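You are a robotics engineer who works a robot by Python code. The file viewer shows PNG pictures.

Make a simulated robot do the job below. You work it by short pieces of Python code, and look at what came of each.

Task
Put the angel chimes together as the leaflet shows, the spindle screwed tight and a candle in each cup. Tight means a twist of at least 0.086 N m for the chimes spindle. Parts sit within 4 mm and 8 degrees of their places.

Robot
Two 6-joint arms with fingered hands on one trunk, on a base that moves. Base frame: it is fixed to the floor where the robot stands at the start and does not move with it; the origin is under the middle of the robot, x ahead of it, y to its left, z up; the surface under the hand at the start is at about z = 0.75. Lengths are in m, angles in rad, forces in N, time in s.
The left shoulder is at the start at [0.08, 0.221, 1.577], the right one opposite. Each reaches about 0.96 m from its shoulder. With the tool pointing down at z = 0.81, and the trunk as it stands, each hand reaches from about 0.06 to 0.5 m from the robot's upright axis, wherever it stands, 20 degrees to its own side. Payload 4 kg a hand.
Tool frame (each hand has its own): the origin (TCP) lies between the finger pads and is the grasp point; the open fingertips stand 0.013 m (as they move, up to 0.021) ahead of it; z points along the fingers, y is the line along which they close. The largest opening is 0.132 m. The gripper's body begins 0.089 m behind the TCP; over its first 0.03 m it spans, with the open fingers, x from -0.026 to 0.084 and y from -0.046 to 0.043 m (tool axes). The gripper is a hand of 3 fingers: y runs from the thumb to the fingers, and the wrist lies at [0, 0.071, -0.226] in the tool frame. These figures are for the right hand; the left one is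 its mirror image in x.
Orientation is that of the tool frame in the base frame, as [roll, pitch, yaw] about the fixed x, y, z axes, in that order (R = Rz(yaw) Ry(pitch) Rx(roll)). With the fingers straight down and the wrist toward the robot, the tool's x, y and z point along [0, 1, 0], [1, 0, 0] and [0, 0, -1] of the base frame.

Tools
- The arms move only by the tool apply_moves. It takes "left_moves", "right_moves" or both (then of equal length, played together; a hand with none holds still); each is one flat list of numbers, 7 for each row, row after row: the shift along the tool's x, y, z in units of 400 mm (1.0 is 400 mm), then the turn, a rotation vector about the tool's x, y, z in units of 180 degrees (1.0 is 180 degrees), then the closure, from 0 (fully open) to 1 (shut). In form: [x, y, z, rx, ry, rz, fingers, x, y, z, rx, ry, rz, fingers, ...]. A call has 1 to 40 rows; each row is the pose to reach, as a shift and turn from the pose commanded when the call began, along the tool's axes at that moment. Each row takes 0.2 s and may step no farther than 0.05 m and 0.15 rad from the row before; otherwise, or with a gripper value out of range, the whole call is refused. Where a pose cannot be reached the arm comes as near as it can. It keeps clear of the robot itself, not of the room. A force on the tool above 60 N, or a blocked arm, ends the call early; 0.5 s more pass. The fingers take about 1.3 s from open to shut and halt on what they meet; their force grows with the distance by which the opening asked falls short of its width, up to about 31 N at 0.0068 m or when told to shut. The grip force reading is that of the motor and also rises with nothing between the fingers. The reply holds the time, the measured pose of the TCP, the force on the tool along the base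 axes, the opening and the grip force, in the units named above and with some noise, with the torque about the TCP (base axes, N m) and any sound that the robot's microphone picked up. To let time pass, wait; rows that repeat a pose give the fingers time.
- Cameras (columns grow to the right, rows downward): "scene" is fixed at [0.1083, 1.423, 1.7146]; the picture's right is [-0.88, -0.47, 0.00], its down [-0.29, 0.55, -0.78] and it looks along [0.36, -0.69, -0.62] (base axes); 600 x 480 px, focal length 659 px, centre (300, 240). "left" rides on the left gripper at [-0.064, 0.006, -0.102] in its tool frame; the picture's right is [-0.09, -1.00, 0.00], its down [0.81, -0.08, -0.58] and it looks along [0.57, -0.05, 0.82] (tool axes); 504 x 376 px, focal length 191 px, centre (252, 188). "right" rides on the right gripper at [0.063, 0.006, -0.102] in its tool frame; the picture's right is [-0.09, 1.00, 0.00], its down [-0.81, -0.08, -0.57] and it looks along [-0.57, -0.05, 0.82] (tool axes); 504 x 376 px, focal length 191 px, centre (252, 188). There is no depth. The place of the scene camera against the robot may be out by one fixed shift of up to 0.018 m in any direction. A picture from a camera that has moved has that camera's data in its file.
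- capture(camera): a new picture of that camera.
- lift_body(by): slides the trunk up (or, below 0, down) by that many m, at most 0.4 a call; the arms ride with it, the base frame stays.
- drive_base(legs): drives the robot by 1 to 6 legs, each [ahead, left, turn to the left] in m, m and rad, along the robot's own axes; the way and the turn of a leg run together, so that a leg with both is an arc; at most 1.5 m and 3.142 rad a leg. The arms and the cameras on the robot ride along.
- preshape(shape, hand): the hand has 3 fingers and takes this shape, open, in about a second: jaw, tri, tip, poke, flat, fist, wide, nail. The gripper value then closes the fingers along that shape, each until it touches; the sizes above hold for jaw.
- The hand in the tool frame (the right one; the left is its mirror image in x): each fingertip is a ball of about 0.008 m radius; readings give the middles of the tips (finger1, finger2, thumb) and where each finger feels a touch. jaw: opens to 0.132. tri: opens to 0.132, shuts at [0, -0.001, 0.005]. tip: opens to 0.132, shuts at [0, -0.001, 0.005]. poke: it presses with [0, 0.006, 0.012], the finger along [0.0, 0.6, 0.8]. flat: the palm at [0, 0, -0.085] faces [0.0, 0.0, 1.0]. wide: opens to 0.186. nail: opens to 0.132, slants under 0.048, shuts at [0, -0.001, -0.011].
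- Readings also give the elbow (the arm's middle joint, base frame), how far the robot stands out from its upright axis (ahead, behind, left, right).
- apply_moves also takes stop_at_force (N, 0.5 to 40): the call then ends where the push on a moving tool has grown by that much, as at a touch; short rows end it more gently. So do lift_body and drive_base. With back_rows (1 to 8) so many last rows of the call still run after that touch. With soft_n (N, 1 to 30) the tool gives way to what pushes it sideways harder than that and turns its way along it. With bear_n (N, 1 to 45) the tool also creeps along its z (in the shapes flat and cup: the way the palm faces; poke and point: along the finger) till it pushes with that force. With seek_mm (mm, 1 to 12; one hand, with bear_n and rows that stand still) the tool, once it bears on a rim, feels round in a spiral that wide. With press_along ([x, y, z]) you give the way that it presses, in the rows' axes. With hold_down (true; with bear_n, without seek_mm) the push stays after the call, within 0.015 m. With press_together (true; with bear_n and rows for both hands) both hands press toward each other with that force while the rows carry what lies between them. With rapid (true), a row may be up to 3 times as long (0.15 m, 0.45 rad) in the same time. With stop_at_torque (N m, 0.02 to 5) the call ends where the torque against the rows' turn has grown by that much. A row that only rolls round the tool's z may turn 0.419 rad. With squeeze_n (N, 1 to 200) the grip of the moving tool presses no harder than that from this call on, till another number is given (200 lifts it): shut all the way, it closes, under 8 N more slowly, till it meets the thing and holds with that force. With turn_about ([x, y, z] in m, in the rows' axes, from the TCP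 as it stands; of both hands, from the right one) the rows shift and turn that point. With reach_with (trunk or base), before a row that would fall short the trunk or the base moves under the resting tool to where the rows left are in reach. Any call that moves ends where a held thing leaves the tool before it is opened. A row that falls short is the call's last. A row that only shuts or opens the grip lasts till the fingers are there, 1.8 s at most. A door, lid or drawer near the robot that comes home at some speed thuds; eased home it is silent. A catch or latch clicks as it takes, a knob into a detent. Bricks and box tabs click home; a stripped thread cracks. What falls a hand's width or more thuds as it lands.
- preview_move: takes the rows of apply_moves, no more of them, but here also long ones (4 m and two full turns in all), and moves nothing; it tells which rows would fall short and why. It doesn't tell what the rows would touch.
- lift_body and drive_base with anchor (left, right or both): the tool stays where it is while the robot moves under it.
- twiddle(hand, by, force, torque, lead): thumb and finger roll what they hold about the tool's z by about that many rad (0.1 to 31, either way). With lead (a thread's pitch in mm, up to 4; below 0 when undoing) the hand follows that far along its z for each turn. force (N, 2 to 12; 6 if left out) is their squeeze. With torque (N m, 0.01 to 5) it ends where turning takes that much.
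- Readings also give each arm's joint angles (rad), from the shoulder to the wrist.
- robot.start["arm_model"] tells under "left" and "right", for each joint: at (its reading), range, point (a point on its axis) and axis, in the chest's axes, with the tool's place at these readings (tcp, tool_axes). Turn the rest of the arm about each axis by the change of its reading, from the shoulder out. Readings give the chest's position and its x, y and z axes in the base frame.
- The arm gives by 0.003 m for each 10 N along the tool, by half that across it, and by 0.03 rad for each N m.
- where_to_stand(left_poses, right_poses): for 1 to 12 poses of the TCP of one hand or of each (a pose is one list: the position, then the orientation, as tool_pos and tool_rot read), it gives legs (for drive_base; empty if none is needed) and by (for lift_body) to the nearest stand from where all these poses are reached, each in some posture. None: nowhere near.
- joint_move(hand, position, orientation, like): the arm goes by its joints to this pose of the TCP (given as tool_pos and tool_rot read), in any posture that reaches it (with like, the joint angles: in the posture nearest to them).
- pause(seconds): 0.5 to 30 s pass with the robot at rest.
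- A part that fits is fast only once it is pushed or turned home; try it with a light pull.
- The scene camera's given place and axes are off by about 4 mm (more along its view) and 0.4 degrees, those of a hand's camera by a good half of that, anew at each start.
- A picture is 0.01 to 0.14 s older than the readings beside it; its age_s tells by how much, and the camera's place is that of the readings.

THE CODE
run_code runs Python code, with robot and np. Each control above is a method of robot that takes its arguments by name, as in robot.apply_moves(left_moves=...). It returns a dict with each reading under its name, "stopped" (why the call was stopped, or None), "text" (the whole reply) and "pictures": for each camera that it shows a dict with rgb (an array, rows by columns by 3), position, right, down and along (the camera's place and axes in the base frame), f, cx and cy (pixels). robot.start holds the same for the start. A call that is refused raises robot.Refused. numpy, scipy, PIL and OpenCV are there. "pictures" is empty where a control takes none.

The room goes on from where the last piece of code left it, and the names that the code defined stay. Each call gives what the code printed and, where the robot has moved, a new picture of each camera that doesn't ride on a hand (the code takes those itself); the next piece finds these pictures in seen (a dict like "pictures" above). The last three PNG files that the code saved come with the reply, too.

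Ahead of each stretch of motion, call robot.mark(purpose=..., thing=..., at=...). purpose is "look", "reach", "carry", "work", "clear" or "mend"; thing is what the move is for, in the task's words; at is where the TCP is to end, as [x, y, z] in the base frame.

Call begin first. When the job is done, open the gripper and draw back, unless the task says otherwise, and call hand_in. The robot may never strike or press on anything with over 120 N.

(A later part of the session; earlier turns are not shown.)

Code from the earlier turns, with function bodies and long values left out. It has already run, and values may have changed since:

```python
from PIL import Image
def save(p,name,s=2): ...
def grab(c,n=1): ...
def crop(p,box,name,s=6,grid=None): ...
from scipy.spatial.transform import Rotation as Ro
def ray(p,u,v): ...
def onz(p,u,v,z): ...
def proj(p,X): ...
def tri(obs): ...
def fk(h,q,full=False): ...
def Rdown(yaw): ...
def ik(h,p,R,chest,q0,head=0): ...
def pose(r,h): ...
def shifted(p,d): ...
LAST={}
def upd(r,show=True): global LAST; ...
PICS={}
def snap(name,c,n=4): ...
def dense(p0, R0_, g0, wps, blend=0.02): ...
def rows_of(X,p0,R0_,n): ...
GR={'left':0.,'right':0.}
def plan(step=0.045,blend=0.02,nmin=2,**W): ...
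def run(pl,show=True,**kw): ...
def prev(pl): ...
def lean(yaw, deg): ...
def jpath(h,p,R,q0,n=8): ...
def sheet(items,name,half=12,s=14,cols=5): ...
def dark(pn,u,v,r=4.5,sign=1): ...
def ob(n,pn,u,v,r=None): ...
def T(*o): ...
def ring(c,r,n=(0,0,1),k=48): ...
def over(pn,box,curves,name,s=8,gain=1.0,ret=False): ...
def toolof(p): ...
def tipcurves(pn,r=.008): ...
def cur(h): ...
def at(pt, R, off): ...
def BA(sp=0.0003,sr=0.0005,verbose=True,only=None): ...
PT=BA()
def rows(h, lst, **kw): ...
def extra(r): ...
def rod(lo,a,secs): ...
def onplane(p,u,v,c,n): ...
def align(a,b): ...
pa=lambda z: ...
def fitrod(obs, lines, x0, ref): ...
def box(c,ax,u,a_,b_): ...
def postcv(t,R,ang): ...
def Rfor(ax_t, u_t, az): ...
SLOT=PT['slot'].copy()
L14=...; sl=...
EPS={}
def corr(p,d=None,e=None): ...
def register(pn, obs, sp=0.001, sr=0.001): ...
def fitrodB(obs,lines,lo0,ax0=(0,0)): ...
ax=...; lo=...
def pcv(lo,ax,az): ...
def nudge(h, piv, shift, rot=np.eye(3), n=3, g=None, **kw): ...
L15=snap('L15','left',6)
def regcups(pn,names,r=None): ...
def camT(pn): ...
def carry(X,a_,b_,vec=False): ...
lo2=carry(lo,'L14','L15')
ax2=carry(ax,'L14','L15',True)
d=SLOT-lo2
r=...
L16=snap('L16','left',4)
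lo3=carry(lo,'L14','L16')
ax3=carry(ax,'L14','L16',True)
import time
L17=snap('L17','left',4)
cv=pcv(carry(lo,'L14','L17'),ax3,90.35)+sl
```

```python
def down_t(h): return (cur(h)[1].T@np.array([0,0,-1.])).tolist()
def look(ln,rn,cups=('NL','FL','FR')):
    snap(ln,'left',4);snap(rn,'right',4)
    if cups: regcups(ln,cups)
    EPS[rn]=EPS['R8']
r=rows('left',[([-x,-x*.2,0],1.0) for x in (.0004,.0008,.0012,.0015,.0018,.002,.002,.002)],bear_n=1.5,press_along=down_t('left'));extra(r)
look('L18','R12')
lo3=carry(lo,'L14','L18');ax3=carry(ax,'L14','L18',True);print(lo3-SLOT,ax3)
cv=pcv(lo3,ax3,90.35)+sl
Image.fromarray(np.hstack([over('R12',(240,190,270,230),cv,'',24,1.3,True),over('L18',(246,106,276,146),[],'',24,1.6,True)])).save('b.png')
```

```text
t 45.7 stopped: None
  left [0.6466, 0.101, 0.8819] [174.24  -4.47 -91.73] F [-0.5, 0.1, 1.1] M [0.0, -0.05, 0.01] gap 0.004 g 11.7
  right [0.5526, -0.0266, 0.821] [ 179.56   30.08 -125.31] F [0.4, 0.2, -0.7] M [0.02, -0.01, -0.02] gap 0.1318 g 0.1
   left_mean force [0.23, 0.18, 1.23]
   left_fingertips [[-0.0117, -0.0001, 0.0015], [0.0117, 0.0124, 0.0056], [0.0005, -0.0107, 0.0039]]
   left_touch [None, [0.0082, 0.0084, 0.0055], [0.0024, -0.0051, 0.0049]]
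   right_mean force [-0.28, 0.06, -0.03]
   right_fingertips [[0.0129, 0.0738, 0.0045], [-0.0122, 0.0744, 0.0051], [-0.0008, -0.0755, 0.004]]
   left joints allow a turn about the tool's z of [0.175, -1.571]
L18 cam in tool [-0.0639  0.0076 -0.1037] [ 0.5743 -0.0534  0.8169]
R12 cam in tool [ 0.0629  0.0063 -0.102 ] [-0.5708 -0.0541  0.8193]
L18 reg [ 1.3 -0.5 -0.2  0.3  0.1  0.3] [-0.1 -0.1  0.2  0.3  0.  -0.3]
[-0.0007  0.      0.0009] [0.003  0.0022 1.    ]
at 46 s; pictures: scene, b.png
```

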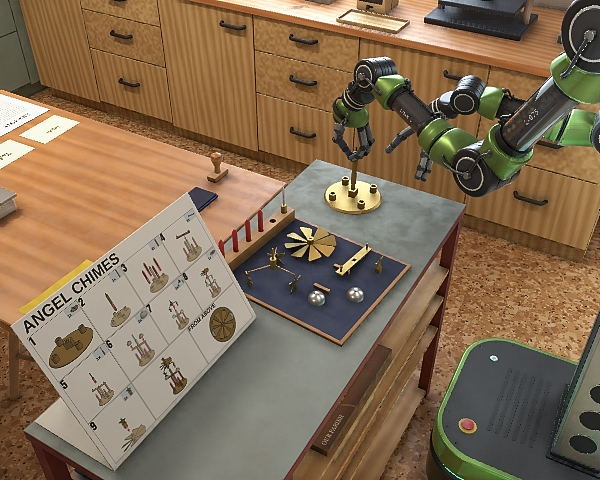

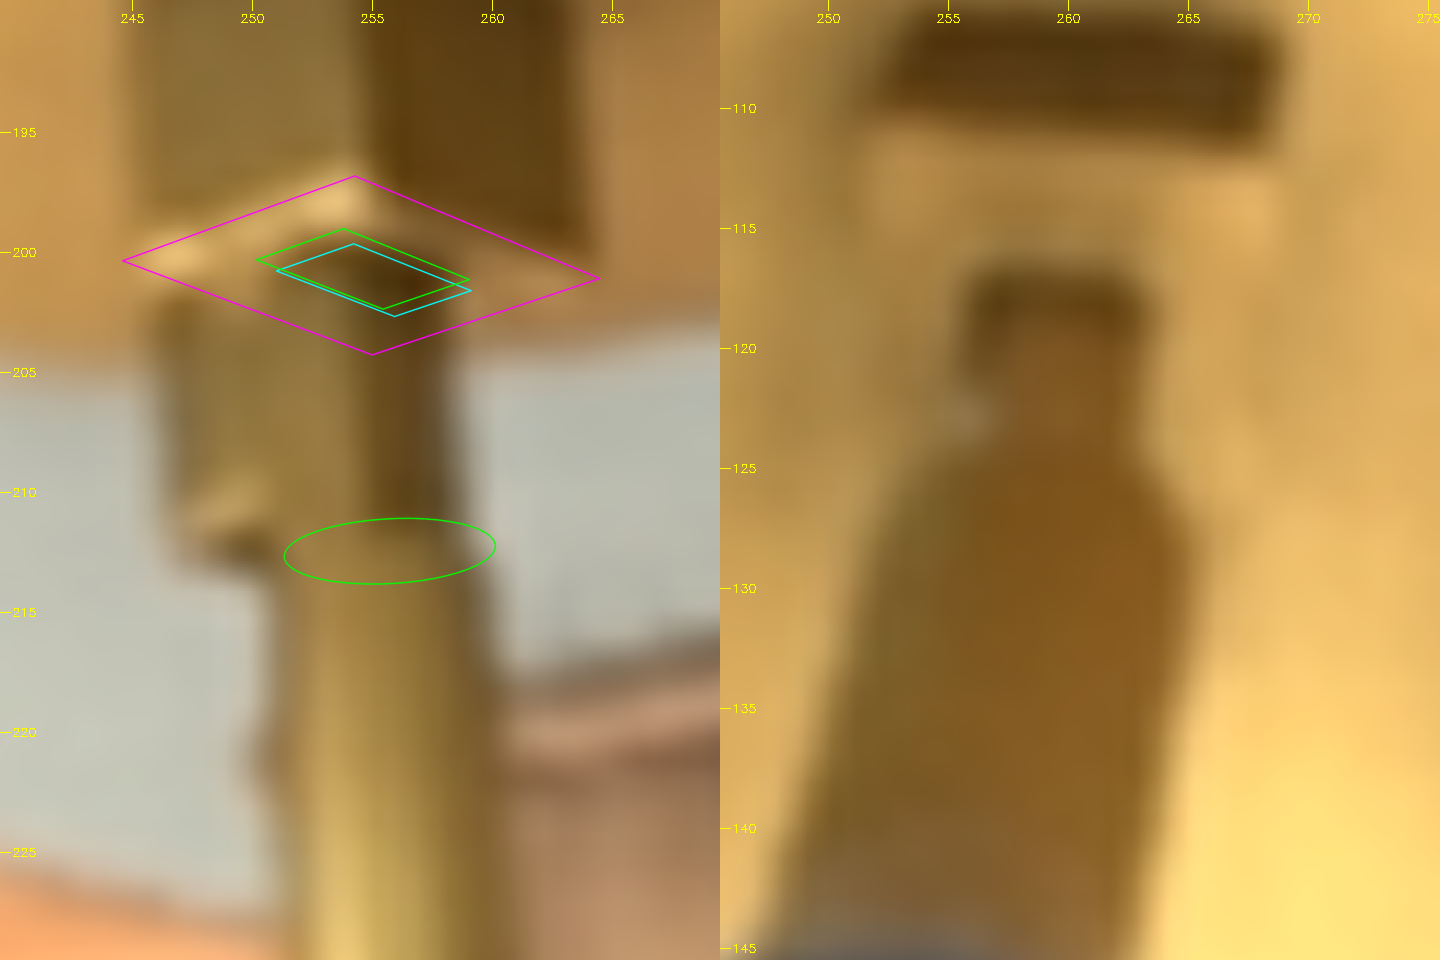

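```python
r=rows('left',[([0,0,z],1.0) for z in (.003,.0055,.004,.002)]);extra(r);time.sleep(.5)
look('L19','R13')
lo3=carry(lo,'L14','L19');ax3=carry(ax,'L14','L19',True);print(lo3-SLOT,ax3,toolof('L19')[0])
cv=pcv(lo3,ax3,90.35)+sl
Image.fromarray(np.hstack([over('R13',(240,190,270,230),cv,'',24,1.3,True),over('L19',(246,106,276,146),cv,'',24,1.6,True)])).save('a.png')
Image.fromarray(np.hstack([over('R13',(240,190,270,230),[],'',24,1.3,True),over('L19',(246,106,276,146),[],'',24,1.6,True)])).save('b.png')
```

```text
t 47.0 stopped: None
  left [0.6464, 0.1009, 0.8831] [174.12  -4.47 -91.67] F [-0.1, -0.3, -1.6] M [0.03, 0.0, 0.02] gap 0.0039 g 12.3
  right [0.5527, -0.0266, 0.8209] [ 179.56   30.08 -125.31] F [0.0, 0.3, -0.2] M [0.01, -0.01, -0.01] gap 0.1318 g 0.0
   left_fingertips [[-0.0117, -0.0001, 0.0015], [0.0117, 0.0124, 0.0056], [0.0005, -0.0107, 0.0039]]
   left_touch [None, [0.009, 0.0077, 0.0042], [0.0027, -0.0051, 0.0048]]
   right_fingertips [[0.0129, 0.0738, 0.0045], [-0.0122, 0.0744, 0.0051], [-0.0008, -0.0755, 0.004]]
   left joints allow a turn about the tool's z of [0.175, -1.396]
L19 cam in tool [-0.0622  0.0065 -0.1039] [ 0.5728 -0.0558  0.8179]
R13 cam in tool [ 0.0629  0.0063 -0.102 ] [-0.5707 -0.054   0.8194]
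L19 reg [ 0.5 -1.2 -1.3  0.5 -0.1  0.3] [-0.2 -0.2  0.2  0.3 -0.1 -0.2]
[-0.0004 -0.0002  0.0028] [0.0025 0.0003 1.0001] [0.6462 0.0994 0.8848]
at 47 s; pictures: scene, a.png, b.png
```

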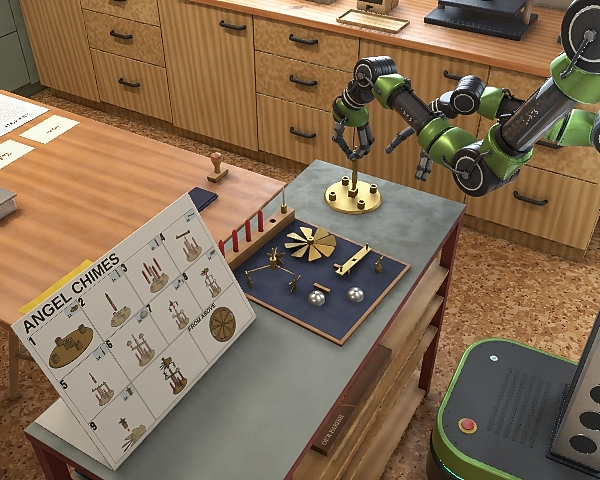

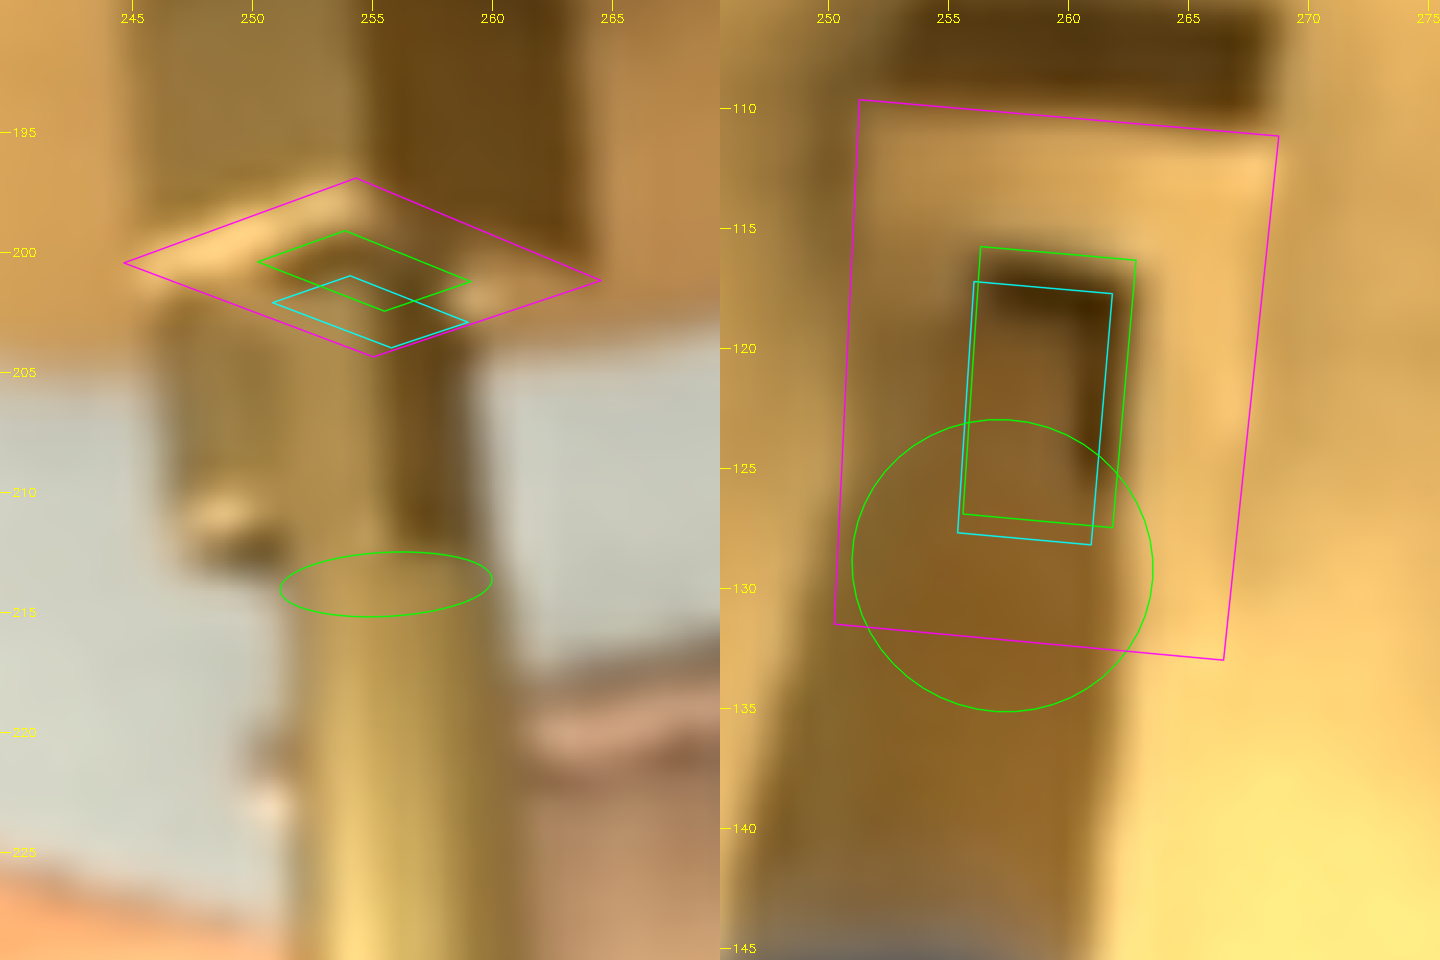

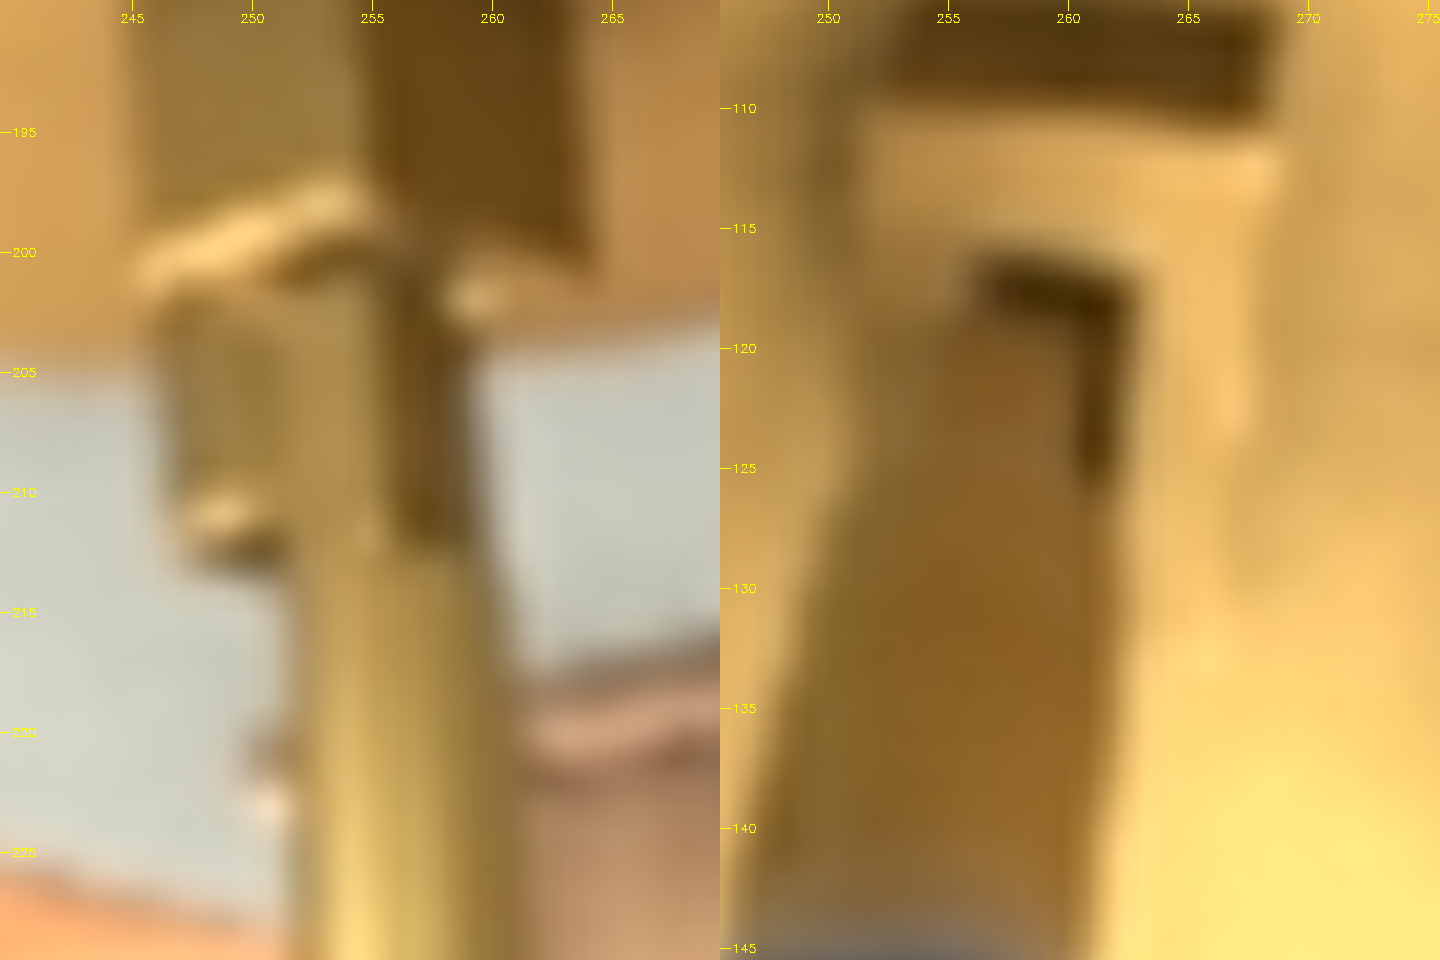

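```python
print(LAST['left_joint angles'])
r=rows('left',[([.0007,.00135,0],1.0)]);time.sleep(.5);print(LAST['left_joint angles'])
look('L20','R14')
lo3=carry(lo,'L14','L20');ax3=carry(ax,'L14','L20',True);print(lo3-SLOT,ax3,toolof('L20')[0])
Image.fromarray(np.hstack([over('L20',(246,106,276,146),sl,'',24,1.6,True),over('L20',(246,106,276,146),[],'',24,1.6,True)])).save('b.png')
```

```text
[-0.457, 0.391, 0.0, 1.496, -0.182, -1.309, -2.695]
t 47.5 stopped: None
  left [0.647, 0.1013, 0.8826] [174.12  -4.47 -91.79] F [0.3, -0.5, -0.4] M [-0.01, 0.01, -0.02] gap 0.0039 g 11.7
  right [0.5527, -0.0266, 0.8209] [ 179.56   30.08 -125.31] F [0.4, 0.2, 0.4] M [0.03, 0.02, 0.0] gap 0.1318 g 0.1
[-0.454, 0.391, 0.0, 1.496, -0.18, -1.309, -2.698]
L20 cam in tool [-0.064   0.0067 -0.103 ] [ 0.5717 -0.0552  0.8187]
R14 cam in tool [ 0.0629  0.0063 -0.102 ] [-0.5707 -0.054   0.8194]
L20 reg [ 0.5  0.2 -1.2  0.1 -0.1  0.3] [-0.2 -0.2  0.2  0.3 -0.  -0.1]
[-0.0002  0.001   0.0019] [ 0.0046 -0.0009  1.0001] [0.6465 0.1016 0.8832]
at 47 s; pictures: scene, b.png
```

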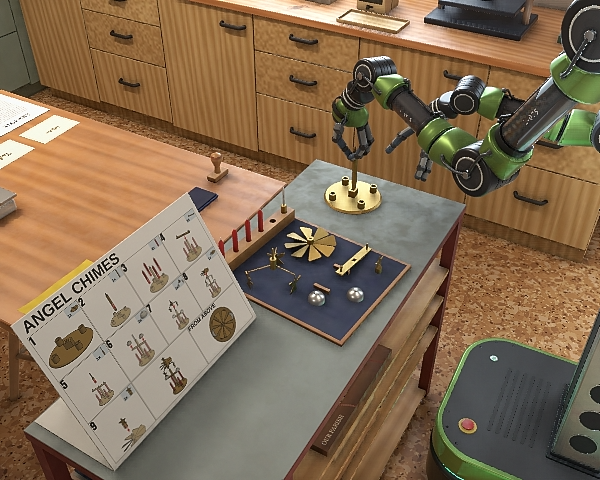

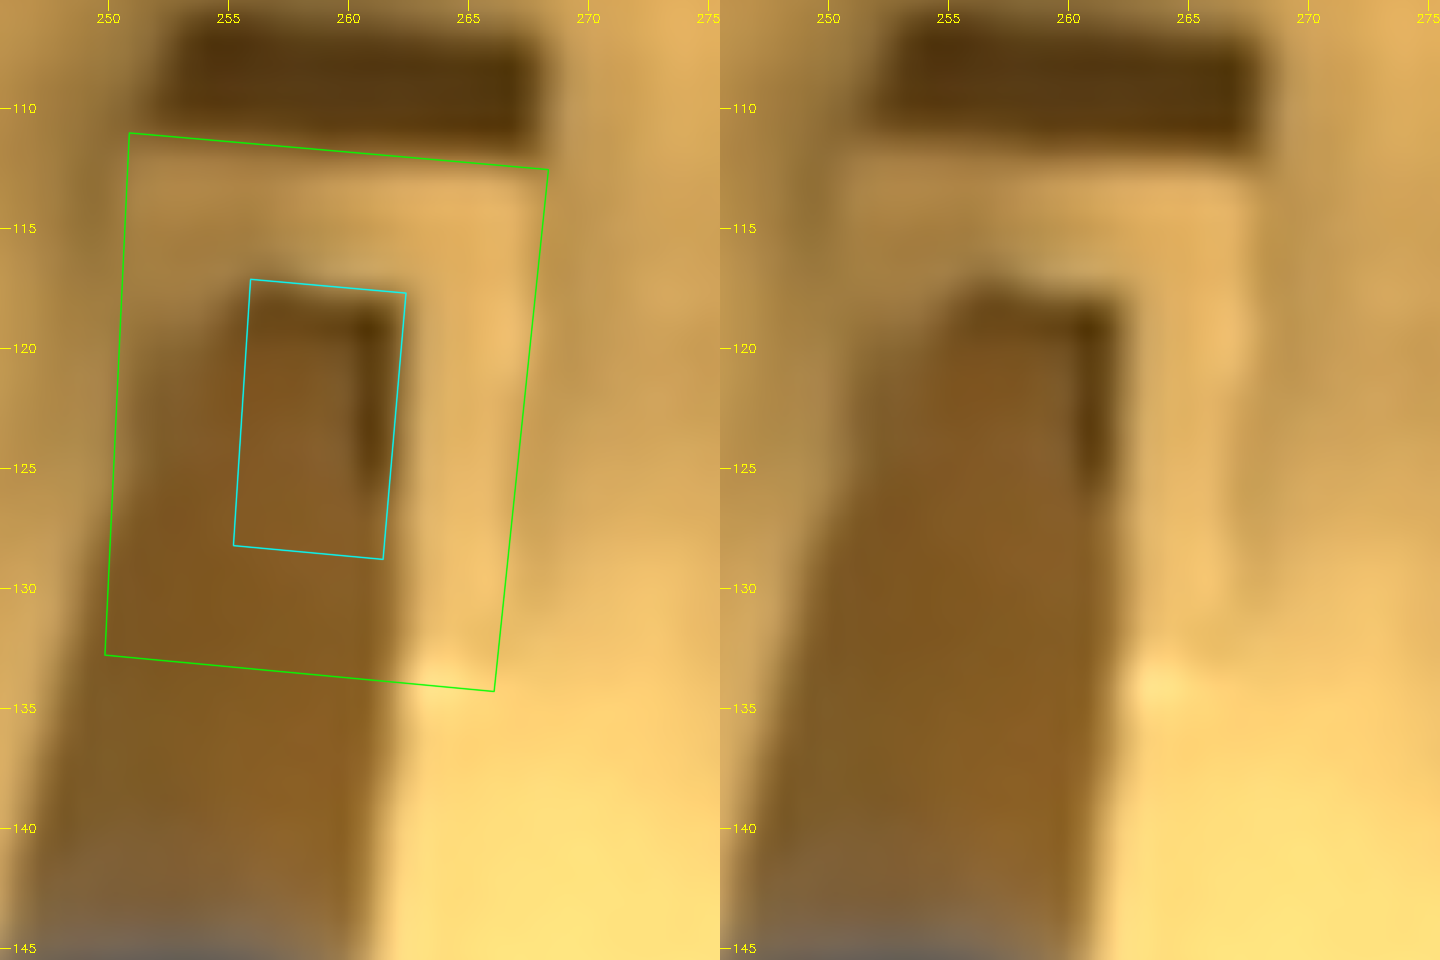

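```python
d=np.array([.0015,.0005,0])
r=rows('left',[(d,1.0),(d-[0,0,.0005],1.0)]+[(d-[0,0,z],1.0) for z in (.002,.004,.007,.010,.013,.016,.019,.022)],stop_at_force=3);extra(r);time.sleep(.5);print(LAST['left_joint angles'])
look('L21','R15')
lo3=carry(lo,'L14','L21');ax3=carry(ax,'L14','L21',True);print(lo3-SLOT,ax3,toolof('L21')[0])
Image.fromarray(np.hstack([over('R15',(240,190,270,230),[],'',24,1.3,True),over('L21',(246,106,276,146),[],'',24,1.6,True)])).save('b.png')
```

```text
t 50.3 stopped: stopped in row 10 (left hand): the force on the tool changed by as much as was asked; the commanded pose now lies on the row's line, as far along as the tool got
  left [0.6479, 0.1027, 0.8655] [174.12  -4.58 -91.67] F [-0.4, -0.3, 0.6] M [0.03, 0.0, -0.03] gap 0.0039 g 12.1
  right [0.5528, -0.0266, 0.8209] [ 179.56   30.08 -125.31] F [-0.1, 0.5, 1.1] M [0.01, -0.01, -0.02] gap 0.1318 g 0.1
   left_fingertips [[-0.0117, -0.0001, 0.0015], [0.0117, 0.0124, 0.0056], [0.0005, -0.0107, 0.0039]]
   left_touch [None, [0.0091, 0.0083, 0.0048], [0.0031, -0.005, 0.0054]]
   right_fingertips [[0.0129, 0.0738, 0.0045], [-0.0122, 0.0744, 0.0051], [-0.0008, -0.0755, 0.004]]
   left joints allow a turn about the tool's z of [0.175, -1.571]
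   stopped in row 10 (left hand) the force on the tool changed by as much as was asked; the commanded pose now lies on the row's line, as far along as the tool got
[-0.452, 0.384, 0.0, 1.449, -0.182, -1.257, -2.69]
L21 cam in tool [-0.0625  0.0054 -0.1019] [ 0.5712 -0.055   0.8189]
R15 cam in tool [ 0.0629  0.0063 -0.102 ] [-0.5707 -0.054   0.8194]
L21 reg [ 0.3 -1.5 -0.2  0.8  0.6 -1.2] [-0.8  0.1  0.   0.7  1.  -1.1]
[ 0.0016  0.0016 -0.0182] [ 0.0031 -0.0001  1.    ] [0.6485 0.1015 0.865 ]
at 50 s; pictures: scene, b.png
```

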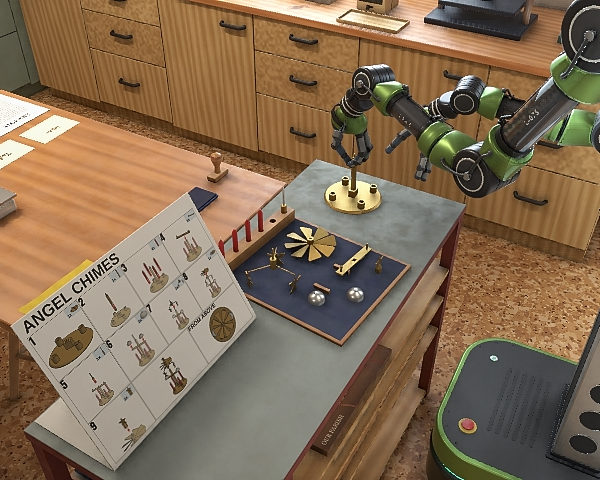

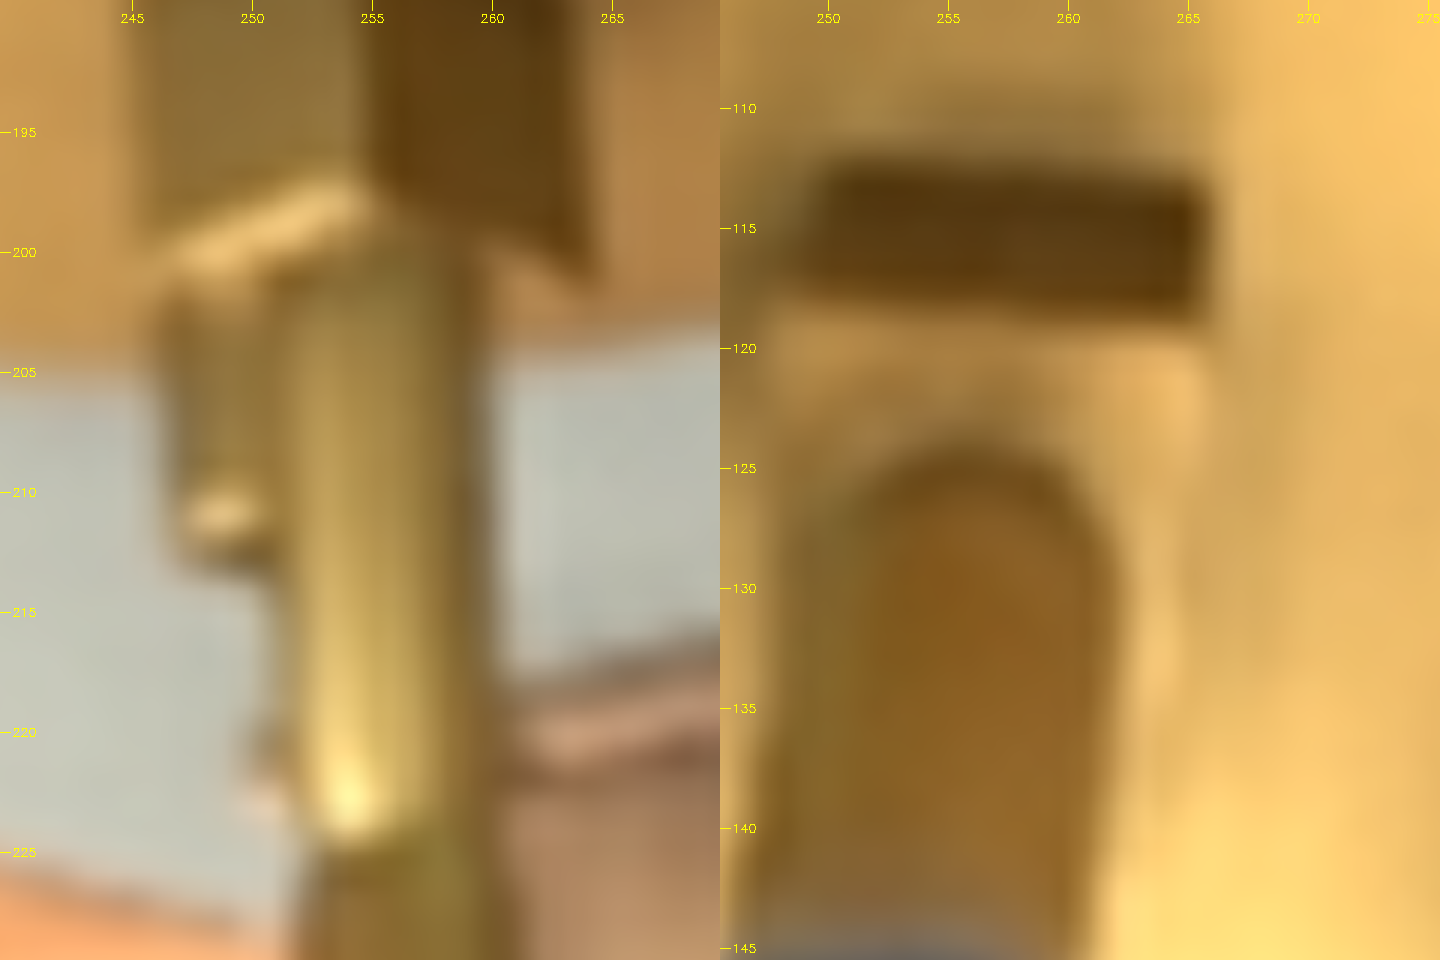

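```python
r=rows('left',[([0,0,0],1.0)]*6,bear_n=12,press_along=down_t('left'));extra(r);print(r['text'][:300])
look('L22','R16',None)
r=rows('left',[([0,0,z],1.0) for z in (.002,.004,.006,.007,.007,.007)]);extra(r);time.sleep(.3)
look('L23','R17',None)
Image.fromarray(np.hstack([over(n,(235,165,275,230),[],'',14,1.3,True) for n in ['R15','R16','R17']])).save('b.png')
```

```text
t 51.6 stopped: None
  left [0.6488, 0.1024, 0.8632] [174.41  -4.7  -91.79] F [-0.8, -1.3, 11.0] M [-0.07, 0.02, -0.04] gap 0.0045 g 11.6
  right [0.5529, -0.0245, 0.82] [ 179.56   30.08 -125.31] F [-0.2, 0.3, 0.4] M [0.0, 0.0, 0.04] gap 0.1318 g 0.1
   left_mean force [-0.55, -0.2, 7.21]
   left_fingertips [[-0.0117, -0.0001, 0.0015], [0.0117, 0.0124, 0.0056], [0.0005, -0.0107, 0.0039]]
   left_touch [None, [0.0084, 0.008, 0.0053], [0.0033, -0.0049, 0.0038]]
   right_mean force [-0.17, -0.03, -0.34]
   right_fingertips [[0.0129, 0.0738, 0.0045], [-0.0122, 0.0744, 0.0051], [-0.0008, -0.0755, 0.004]]
   left joints allow a turn about the tool's z of [0.175, -1.745]
time: 51.6
left_tool_pos: [0.6488, 0.1024, 0.8632]
left_tool_rot: [3.044, -0.082, -1.602]
left_ft_force: [-0.8, -1.3, 11.0]
left_mean force: [-0.55, -0.2, 7.21]
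left_moment: [-0.07, 0.02, -0.04]
left_finger_gap: 0.0045
left_gripper_force: 11.6
left_shape: tri
left_fingertips: [[-0.0117, -0.0001, 0.0
L22 cam in tool [-0.0638  0.0066 -0.1022] [ 0.5732 -0.0543  0.8176]
R16 cam in tool [ 0.0642  0.0056 -0.104 ] [-0.571  -0.0542  0.8192]
t 52.9 stopped: None
  left [0.6484, 0.1036, 0.8639] [174.24  -4.58 -91.62] F [0.1, -0.4, 0.2] M [0.02, -0.01, 0.0] gap 0.0042 g 11.7
  right [0.5533, -0.0245, 0.82] [ 179.56   30.08 -125.31] F [1.0, 0.7, 0.4] M [-0.04, -0.02, 0.02] gap 0.1318 g 0.0
   left_mean force [-0.16, 0.16, 0.67]
   left_fingertips [[-0.0117, -0.0001, 0.0015], [0.0117, 0.0124, 0.0056], [0.0005, -0.0107, 0.0039]]
   left_touch [None, [0.0086, 0.0076, 0.0051], [0.003, -0.0043, 0.0048]]
   right_mean force [0.13, -0.22, 0.01]
   right_fingertips [[0.0129, 0.0738, 0.0045], [-0.0122, 0.0744, 0.0051], [-0.0008, -0.0755, 0.004]]
   left joints allow a turn about the tool's z of [0.175, -1.571]
L23 cam in tool [-0.0627  0.007  -0.103 ] [ 0.5713 -0.0545  0.8189]
R17 cam in tool [ 0.0642  0.0055 -0.1039] [-0.5707 -0.054   0.8194]
at 53 s; pictures: scene, b.png
```

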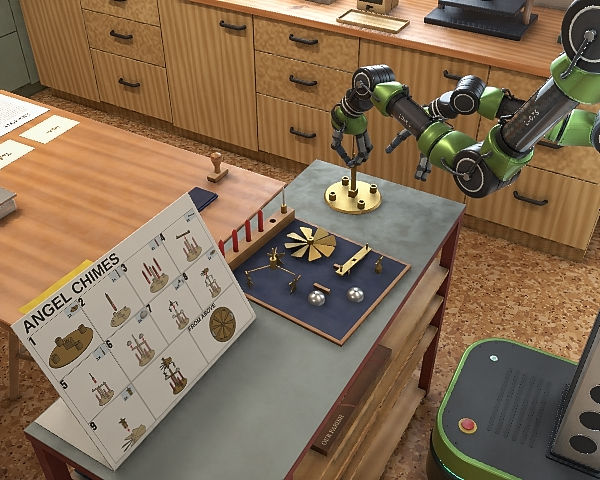

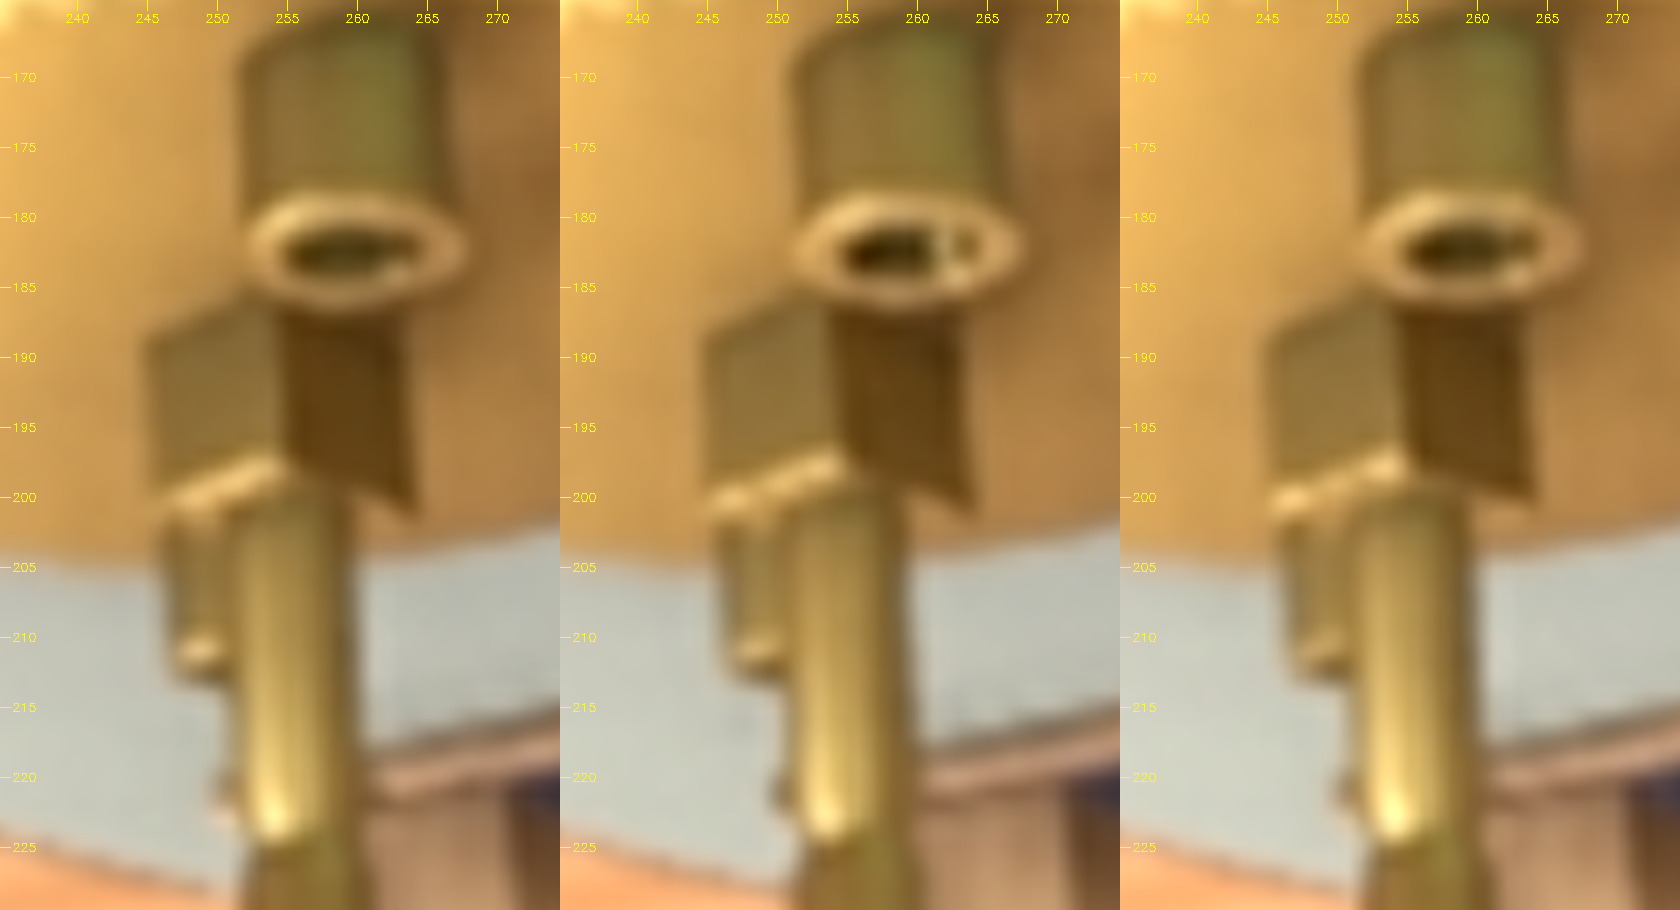

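```python
r=rows('left',[([0,0,z],1.0) for z in (.0015,.003,.004,.004,.004,.004)]);extra(r);time.sleep(.3)
look('L24','R18',None)
Image.fromarray(np.hstack([over(n,(235,150,275,230),[],'',11,1.3,True) for n in ['R17','R18']])).save('b.png')
```

```text
t 54.2 stopped: None
  left [0.6491, 0.1026, 0.8676] [174.24  -4.47 -91.62] F [0.6, 0.5, -0.5] M [0.01, -0.02, 0.02] gap 0.004 g 12.2
  right [0.5533, -0.0245, 0.8199] [ 179.56   30.08 -125.31] F [-1.1, 0.3, 0.3] M [-0.03, 0.0, 0.0] gap 0.1318 g 0.0
   left_mean force [0.19, 0.35, -1.39]
   left_fingertips [[-0.0117, -0.0001, 0.0015], [0.0117, 0.0124, 0.0056], [0.0005, -0.0107, 0.0039]]
   left_touch [None, [0.0093, 0.0075, 0.0057], [0.0034, -0.0058, 0.0048]]
   right_mean force [0.06, 0.43, -0.08]
   right_fingertips [[0.0129, 0.0738, 0.0045], [-0.0122, 0.0744, 0.0051], [-0.0008, -0.0755, 0.004]]
   left joints allow a turn about the tool's z of [0.175, -1.571]
L24 cam in tool [-0.0631  0.0076 -0.1031] [ 0.5734 -0.0518  0.8177]
R18 cam in tool [ 0.0642  0.0055 -0.1039] [-0.5707 -0.054   0.8194]
at 54 s; pictures: scene, b.png
```

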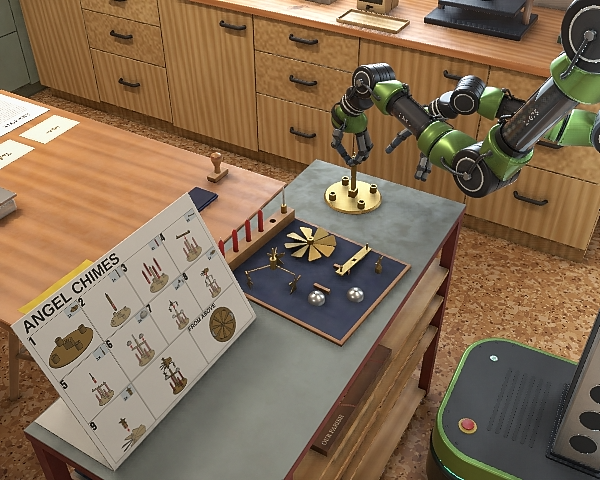

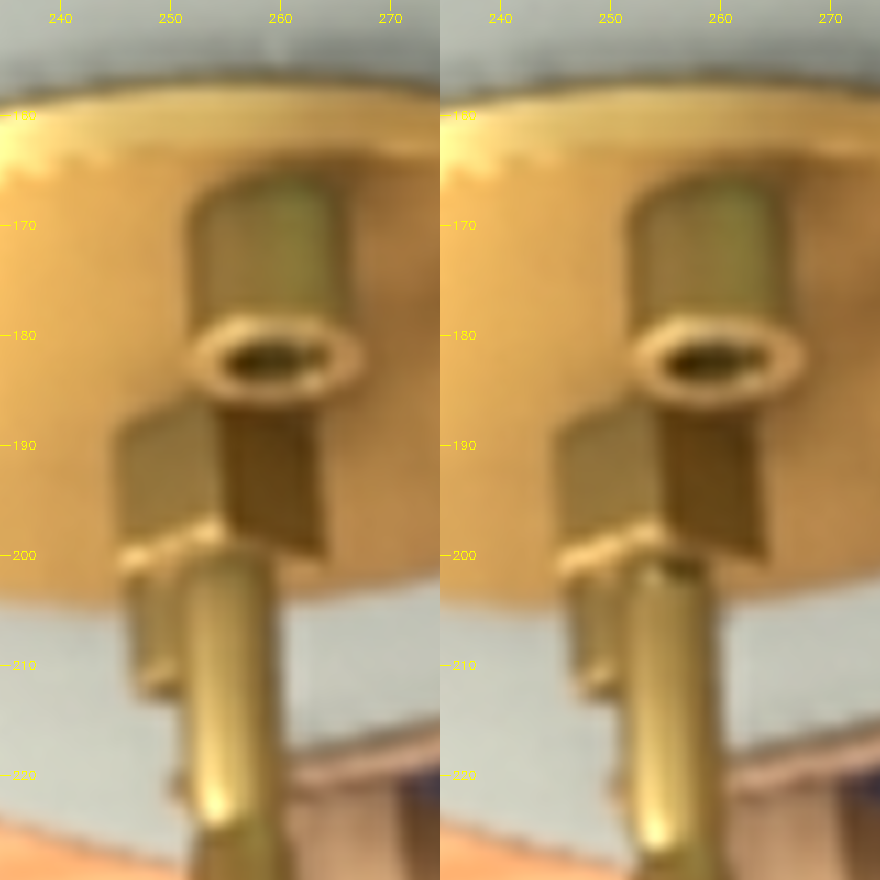

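```python
r=rows('left',[([0,0,-.002],1.0)]+[([0,0,-.004],1.0)]*8,bear_n=22,press_along=down_t('left'),squeeze_n=18);extra(r)
look('L25','R19',None)
print([l for l in r['text'].split('\n') if 'sound' in l or 'click' in l])
Image.fromarray(np.hstack([over(n,(235,150,275,230),[],'',11,1.3,True) for n in ['R17','R19']])).save('b.png')
```

```text
t 56.5 stopped: None
  left [0.6511, 0.0986, 0.8494] [174.69  -5.04 -91.79] F [-0.4, -5.6, 15.7] M [-0.07, 0.04, 0.0] gap 0.0049 g 17.8
  right [0.5527, -0.025, 0.82] [ 179.56   30.08 -125.31] F [0.4, 0.0, -0.6] M [0.0, 0.01, -0.02] gap 0.1318 g 0.0
   left_mean force [0.03, -2.88, 13.32]
   left_fingertips [[-0.0129, -0.0027, -0.0004], [0.0116, 0.0089, 0.0026], [-0.0003, -0.0086, 0.0035]]
   left_touch [[-0.0054, 0.0007, -0.0023], [0.0067, 0.0068, 0.0035], [-0.0011, -0.004, 0.0034]]
   right_mean force [0.04, -0.31, 0.16]
   right_fingertips [[0.0129, 0.0738, 0.0045], [-0.0122, 0.0744, 0.0051], [-0.0008, -0.0755, 0.004]]
   left joints allow a turn about the tool's z of [0.175, -2.443]
L25 cam in tool [-0.0643  0.0065 -0.1029] [ 0.572  -0.052   0.8186]
R19 cam in tool [ 0.0645  0.0057 -0.1032] [-0.5724 -0.0549  0.8181]
[]
at 57 s; pictures: scene, b.png
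```

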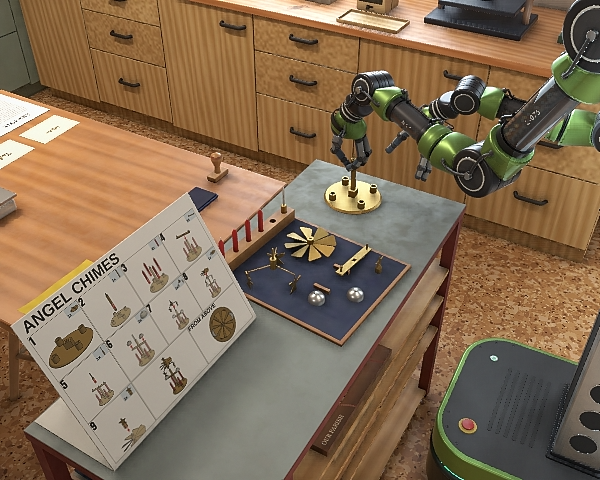

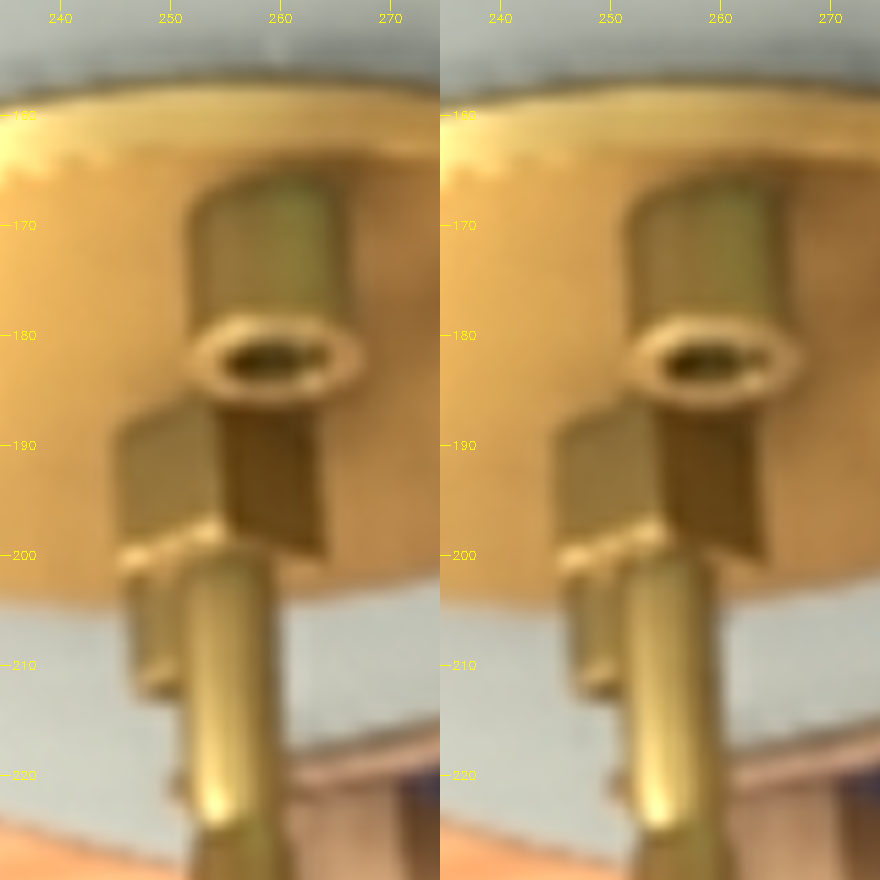

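```python
robot.mark(purpose='clear',thing='chimes post',at=[0.649,0.102,0.86])
r=rows('left',[([0,.001,0.002],0.72)],squeeze_n=10);extra(r);time.sleep(.5)
look('L26','R20',None);S10=snap('S10','scene',8)
over('L26',(150,30,370,270),tipcurves('L26')+[ring(PT[n],.0055) for n in ['NL','FL','NR','FR']],'a.png',5,1.3)
crop(S10,(205,195,300,275),'b.png',14,5)
crop(PICS['L13'],(200,90,440,220),'c.png',6,10)
```

```text
t 57.3 stopped: None
  left [0.648, 0.103, 0.8412] [174.12  -4.53 -91.62] F [0.4, -1.0, -0.3] M [-0.01, -0.02, 0.0] gap 0.0122 g 0.0
  right [0.5549, -0.0255, 0.8206] [ 179.62   29.97 -125.31] F [0.2, -0.2, -1.3] M [0.01, -0.01, 0.02] gap 0.1318 g 0.1
   left_fingertips [[-0.0121, 0.0011, -0.0002], [0.0118, 0.0145, 0.0043], [0.0007, -0.0142, 0.0032]]
   left_touch [None, [0.0095, 0.0074, 0.003], None]
   right_fingertips [[0.0129, 0.0738, 0.0045], [-0.0122, 0.0744, 0.0051], [-0.0008, -0.0755, 0.004]]
   left joints allow a turn about the tool's z of [0.175, -1.92]
L26 cam in tool [-0.0641  0.0065 -0.1033] [ 0.5721 -0.0538  0.8185]
R20 cam in tool [ 0.0638  0.0084 -0.1022] [-0.5709 -0.0544  0.8192]
at 58 s; pictures: scene, a.png, b.png, c.png
```

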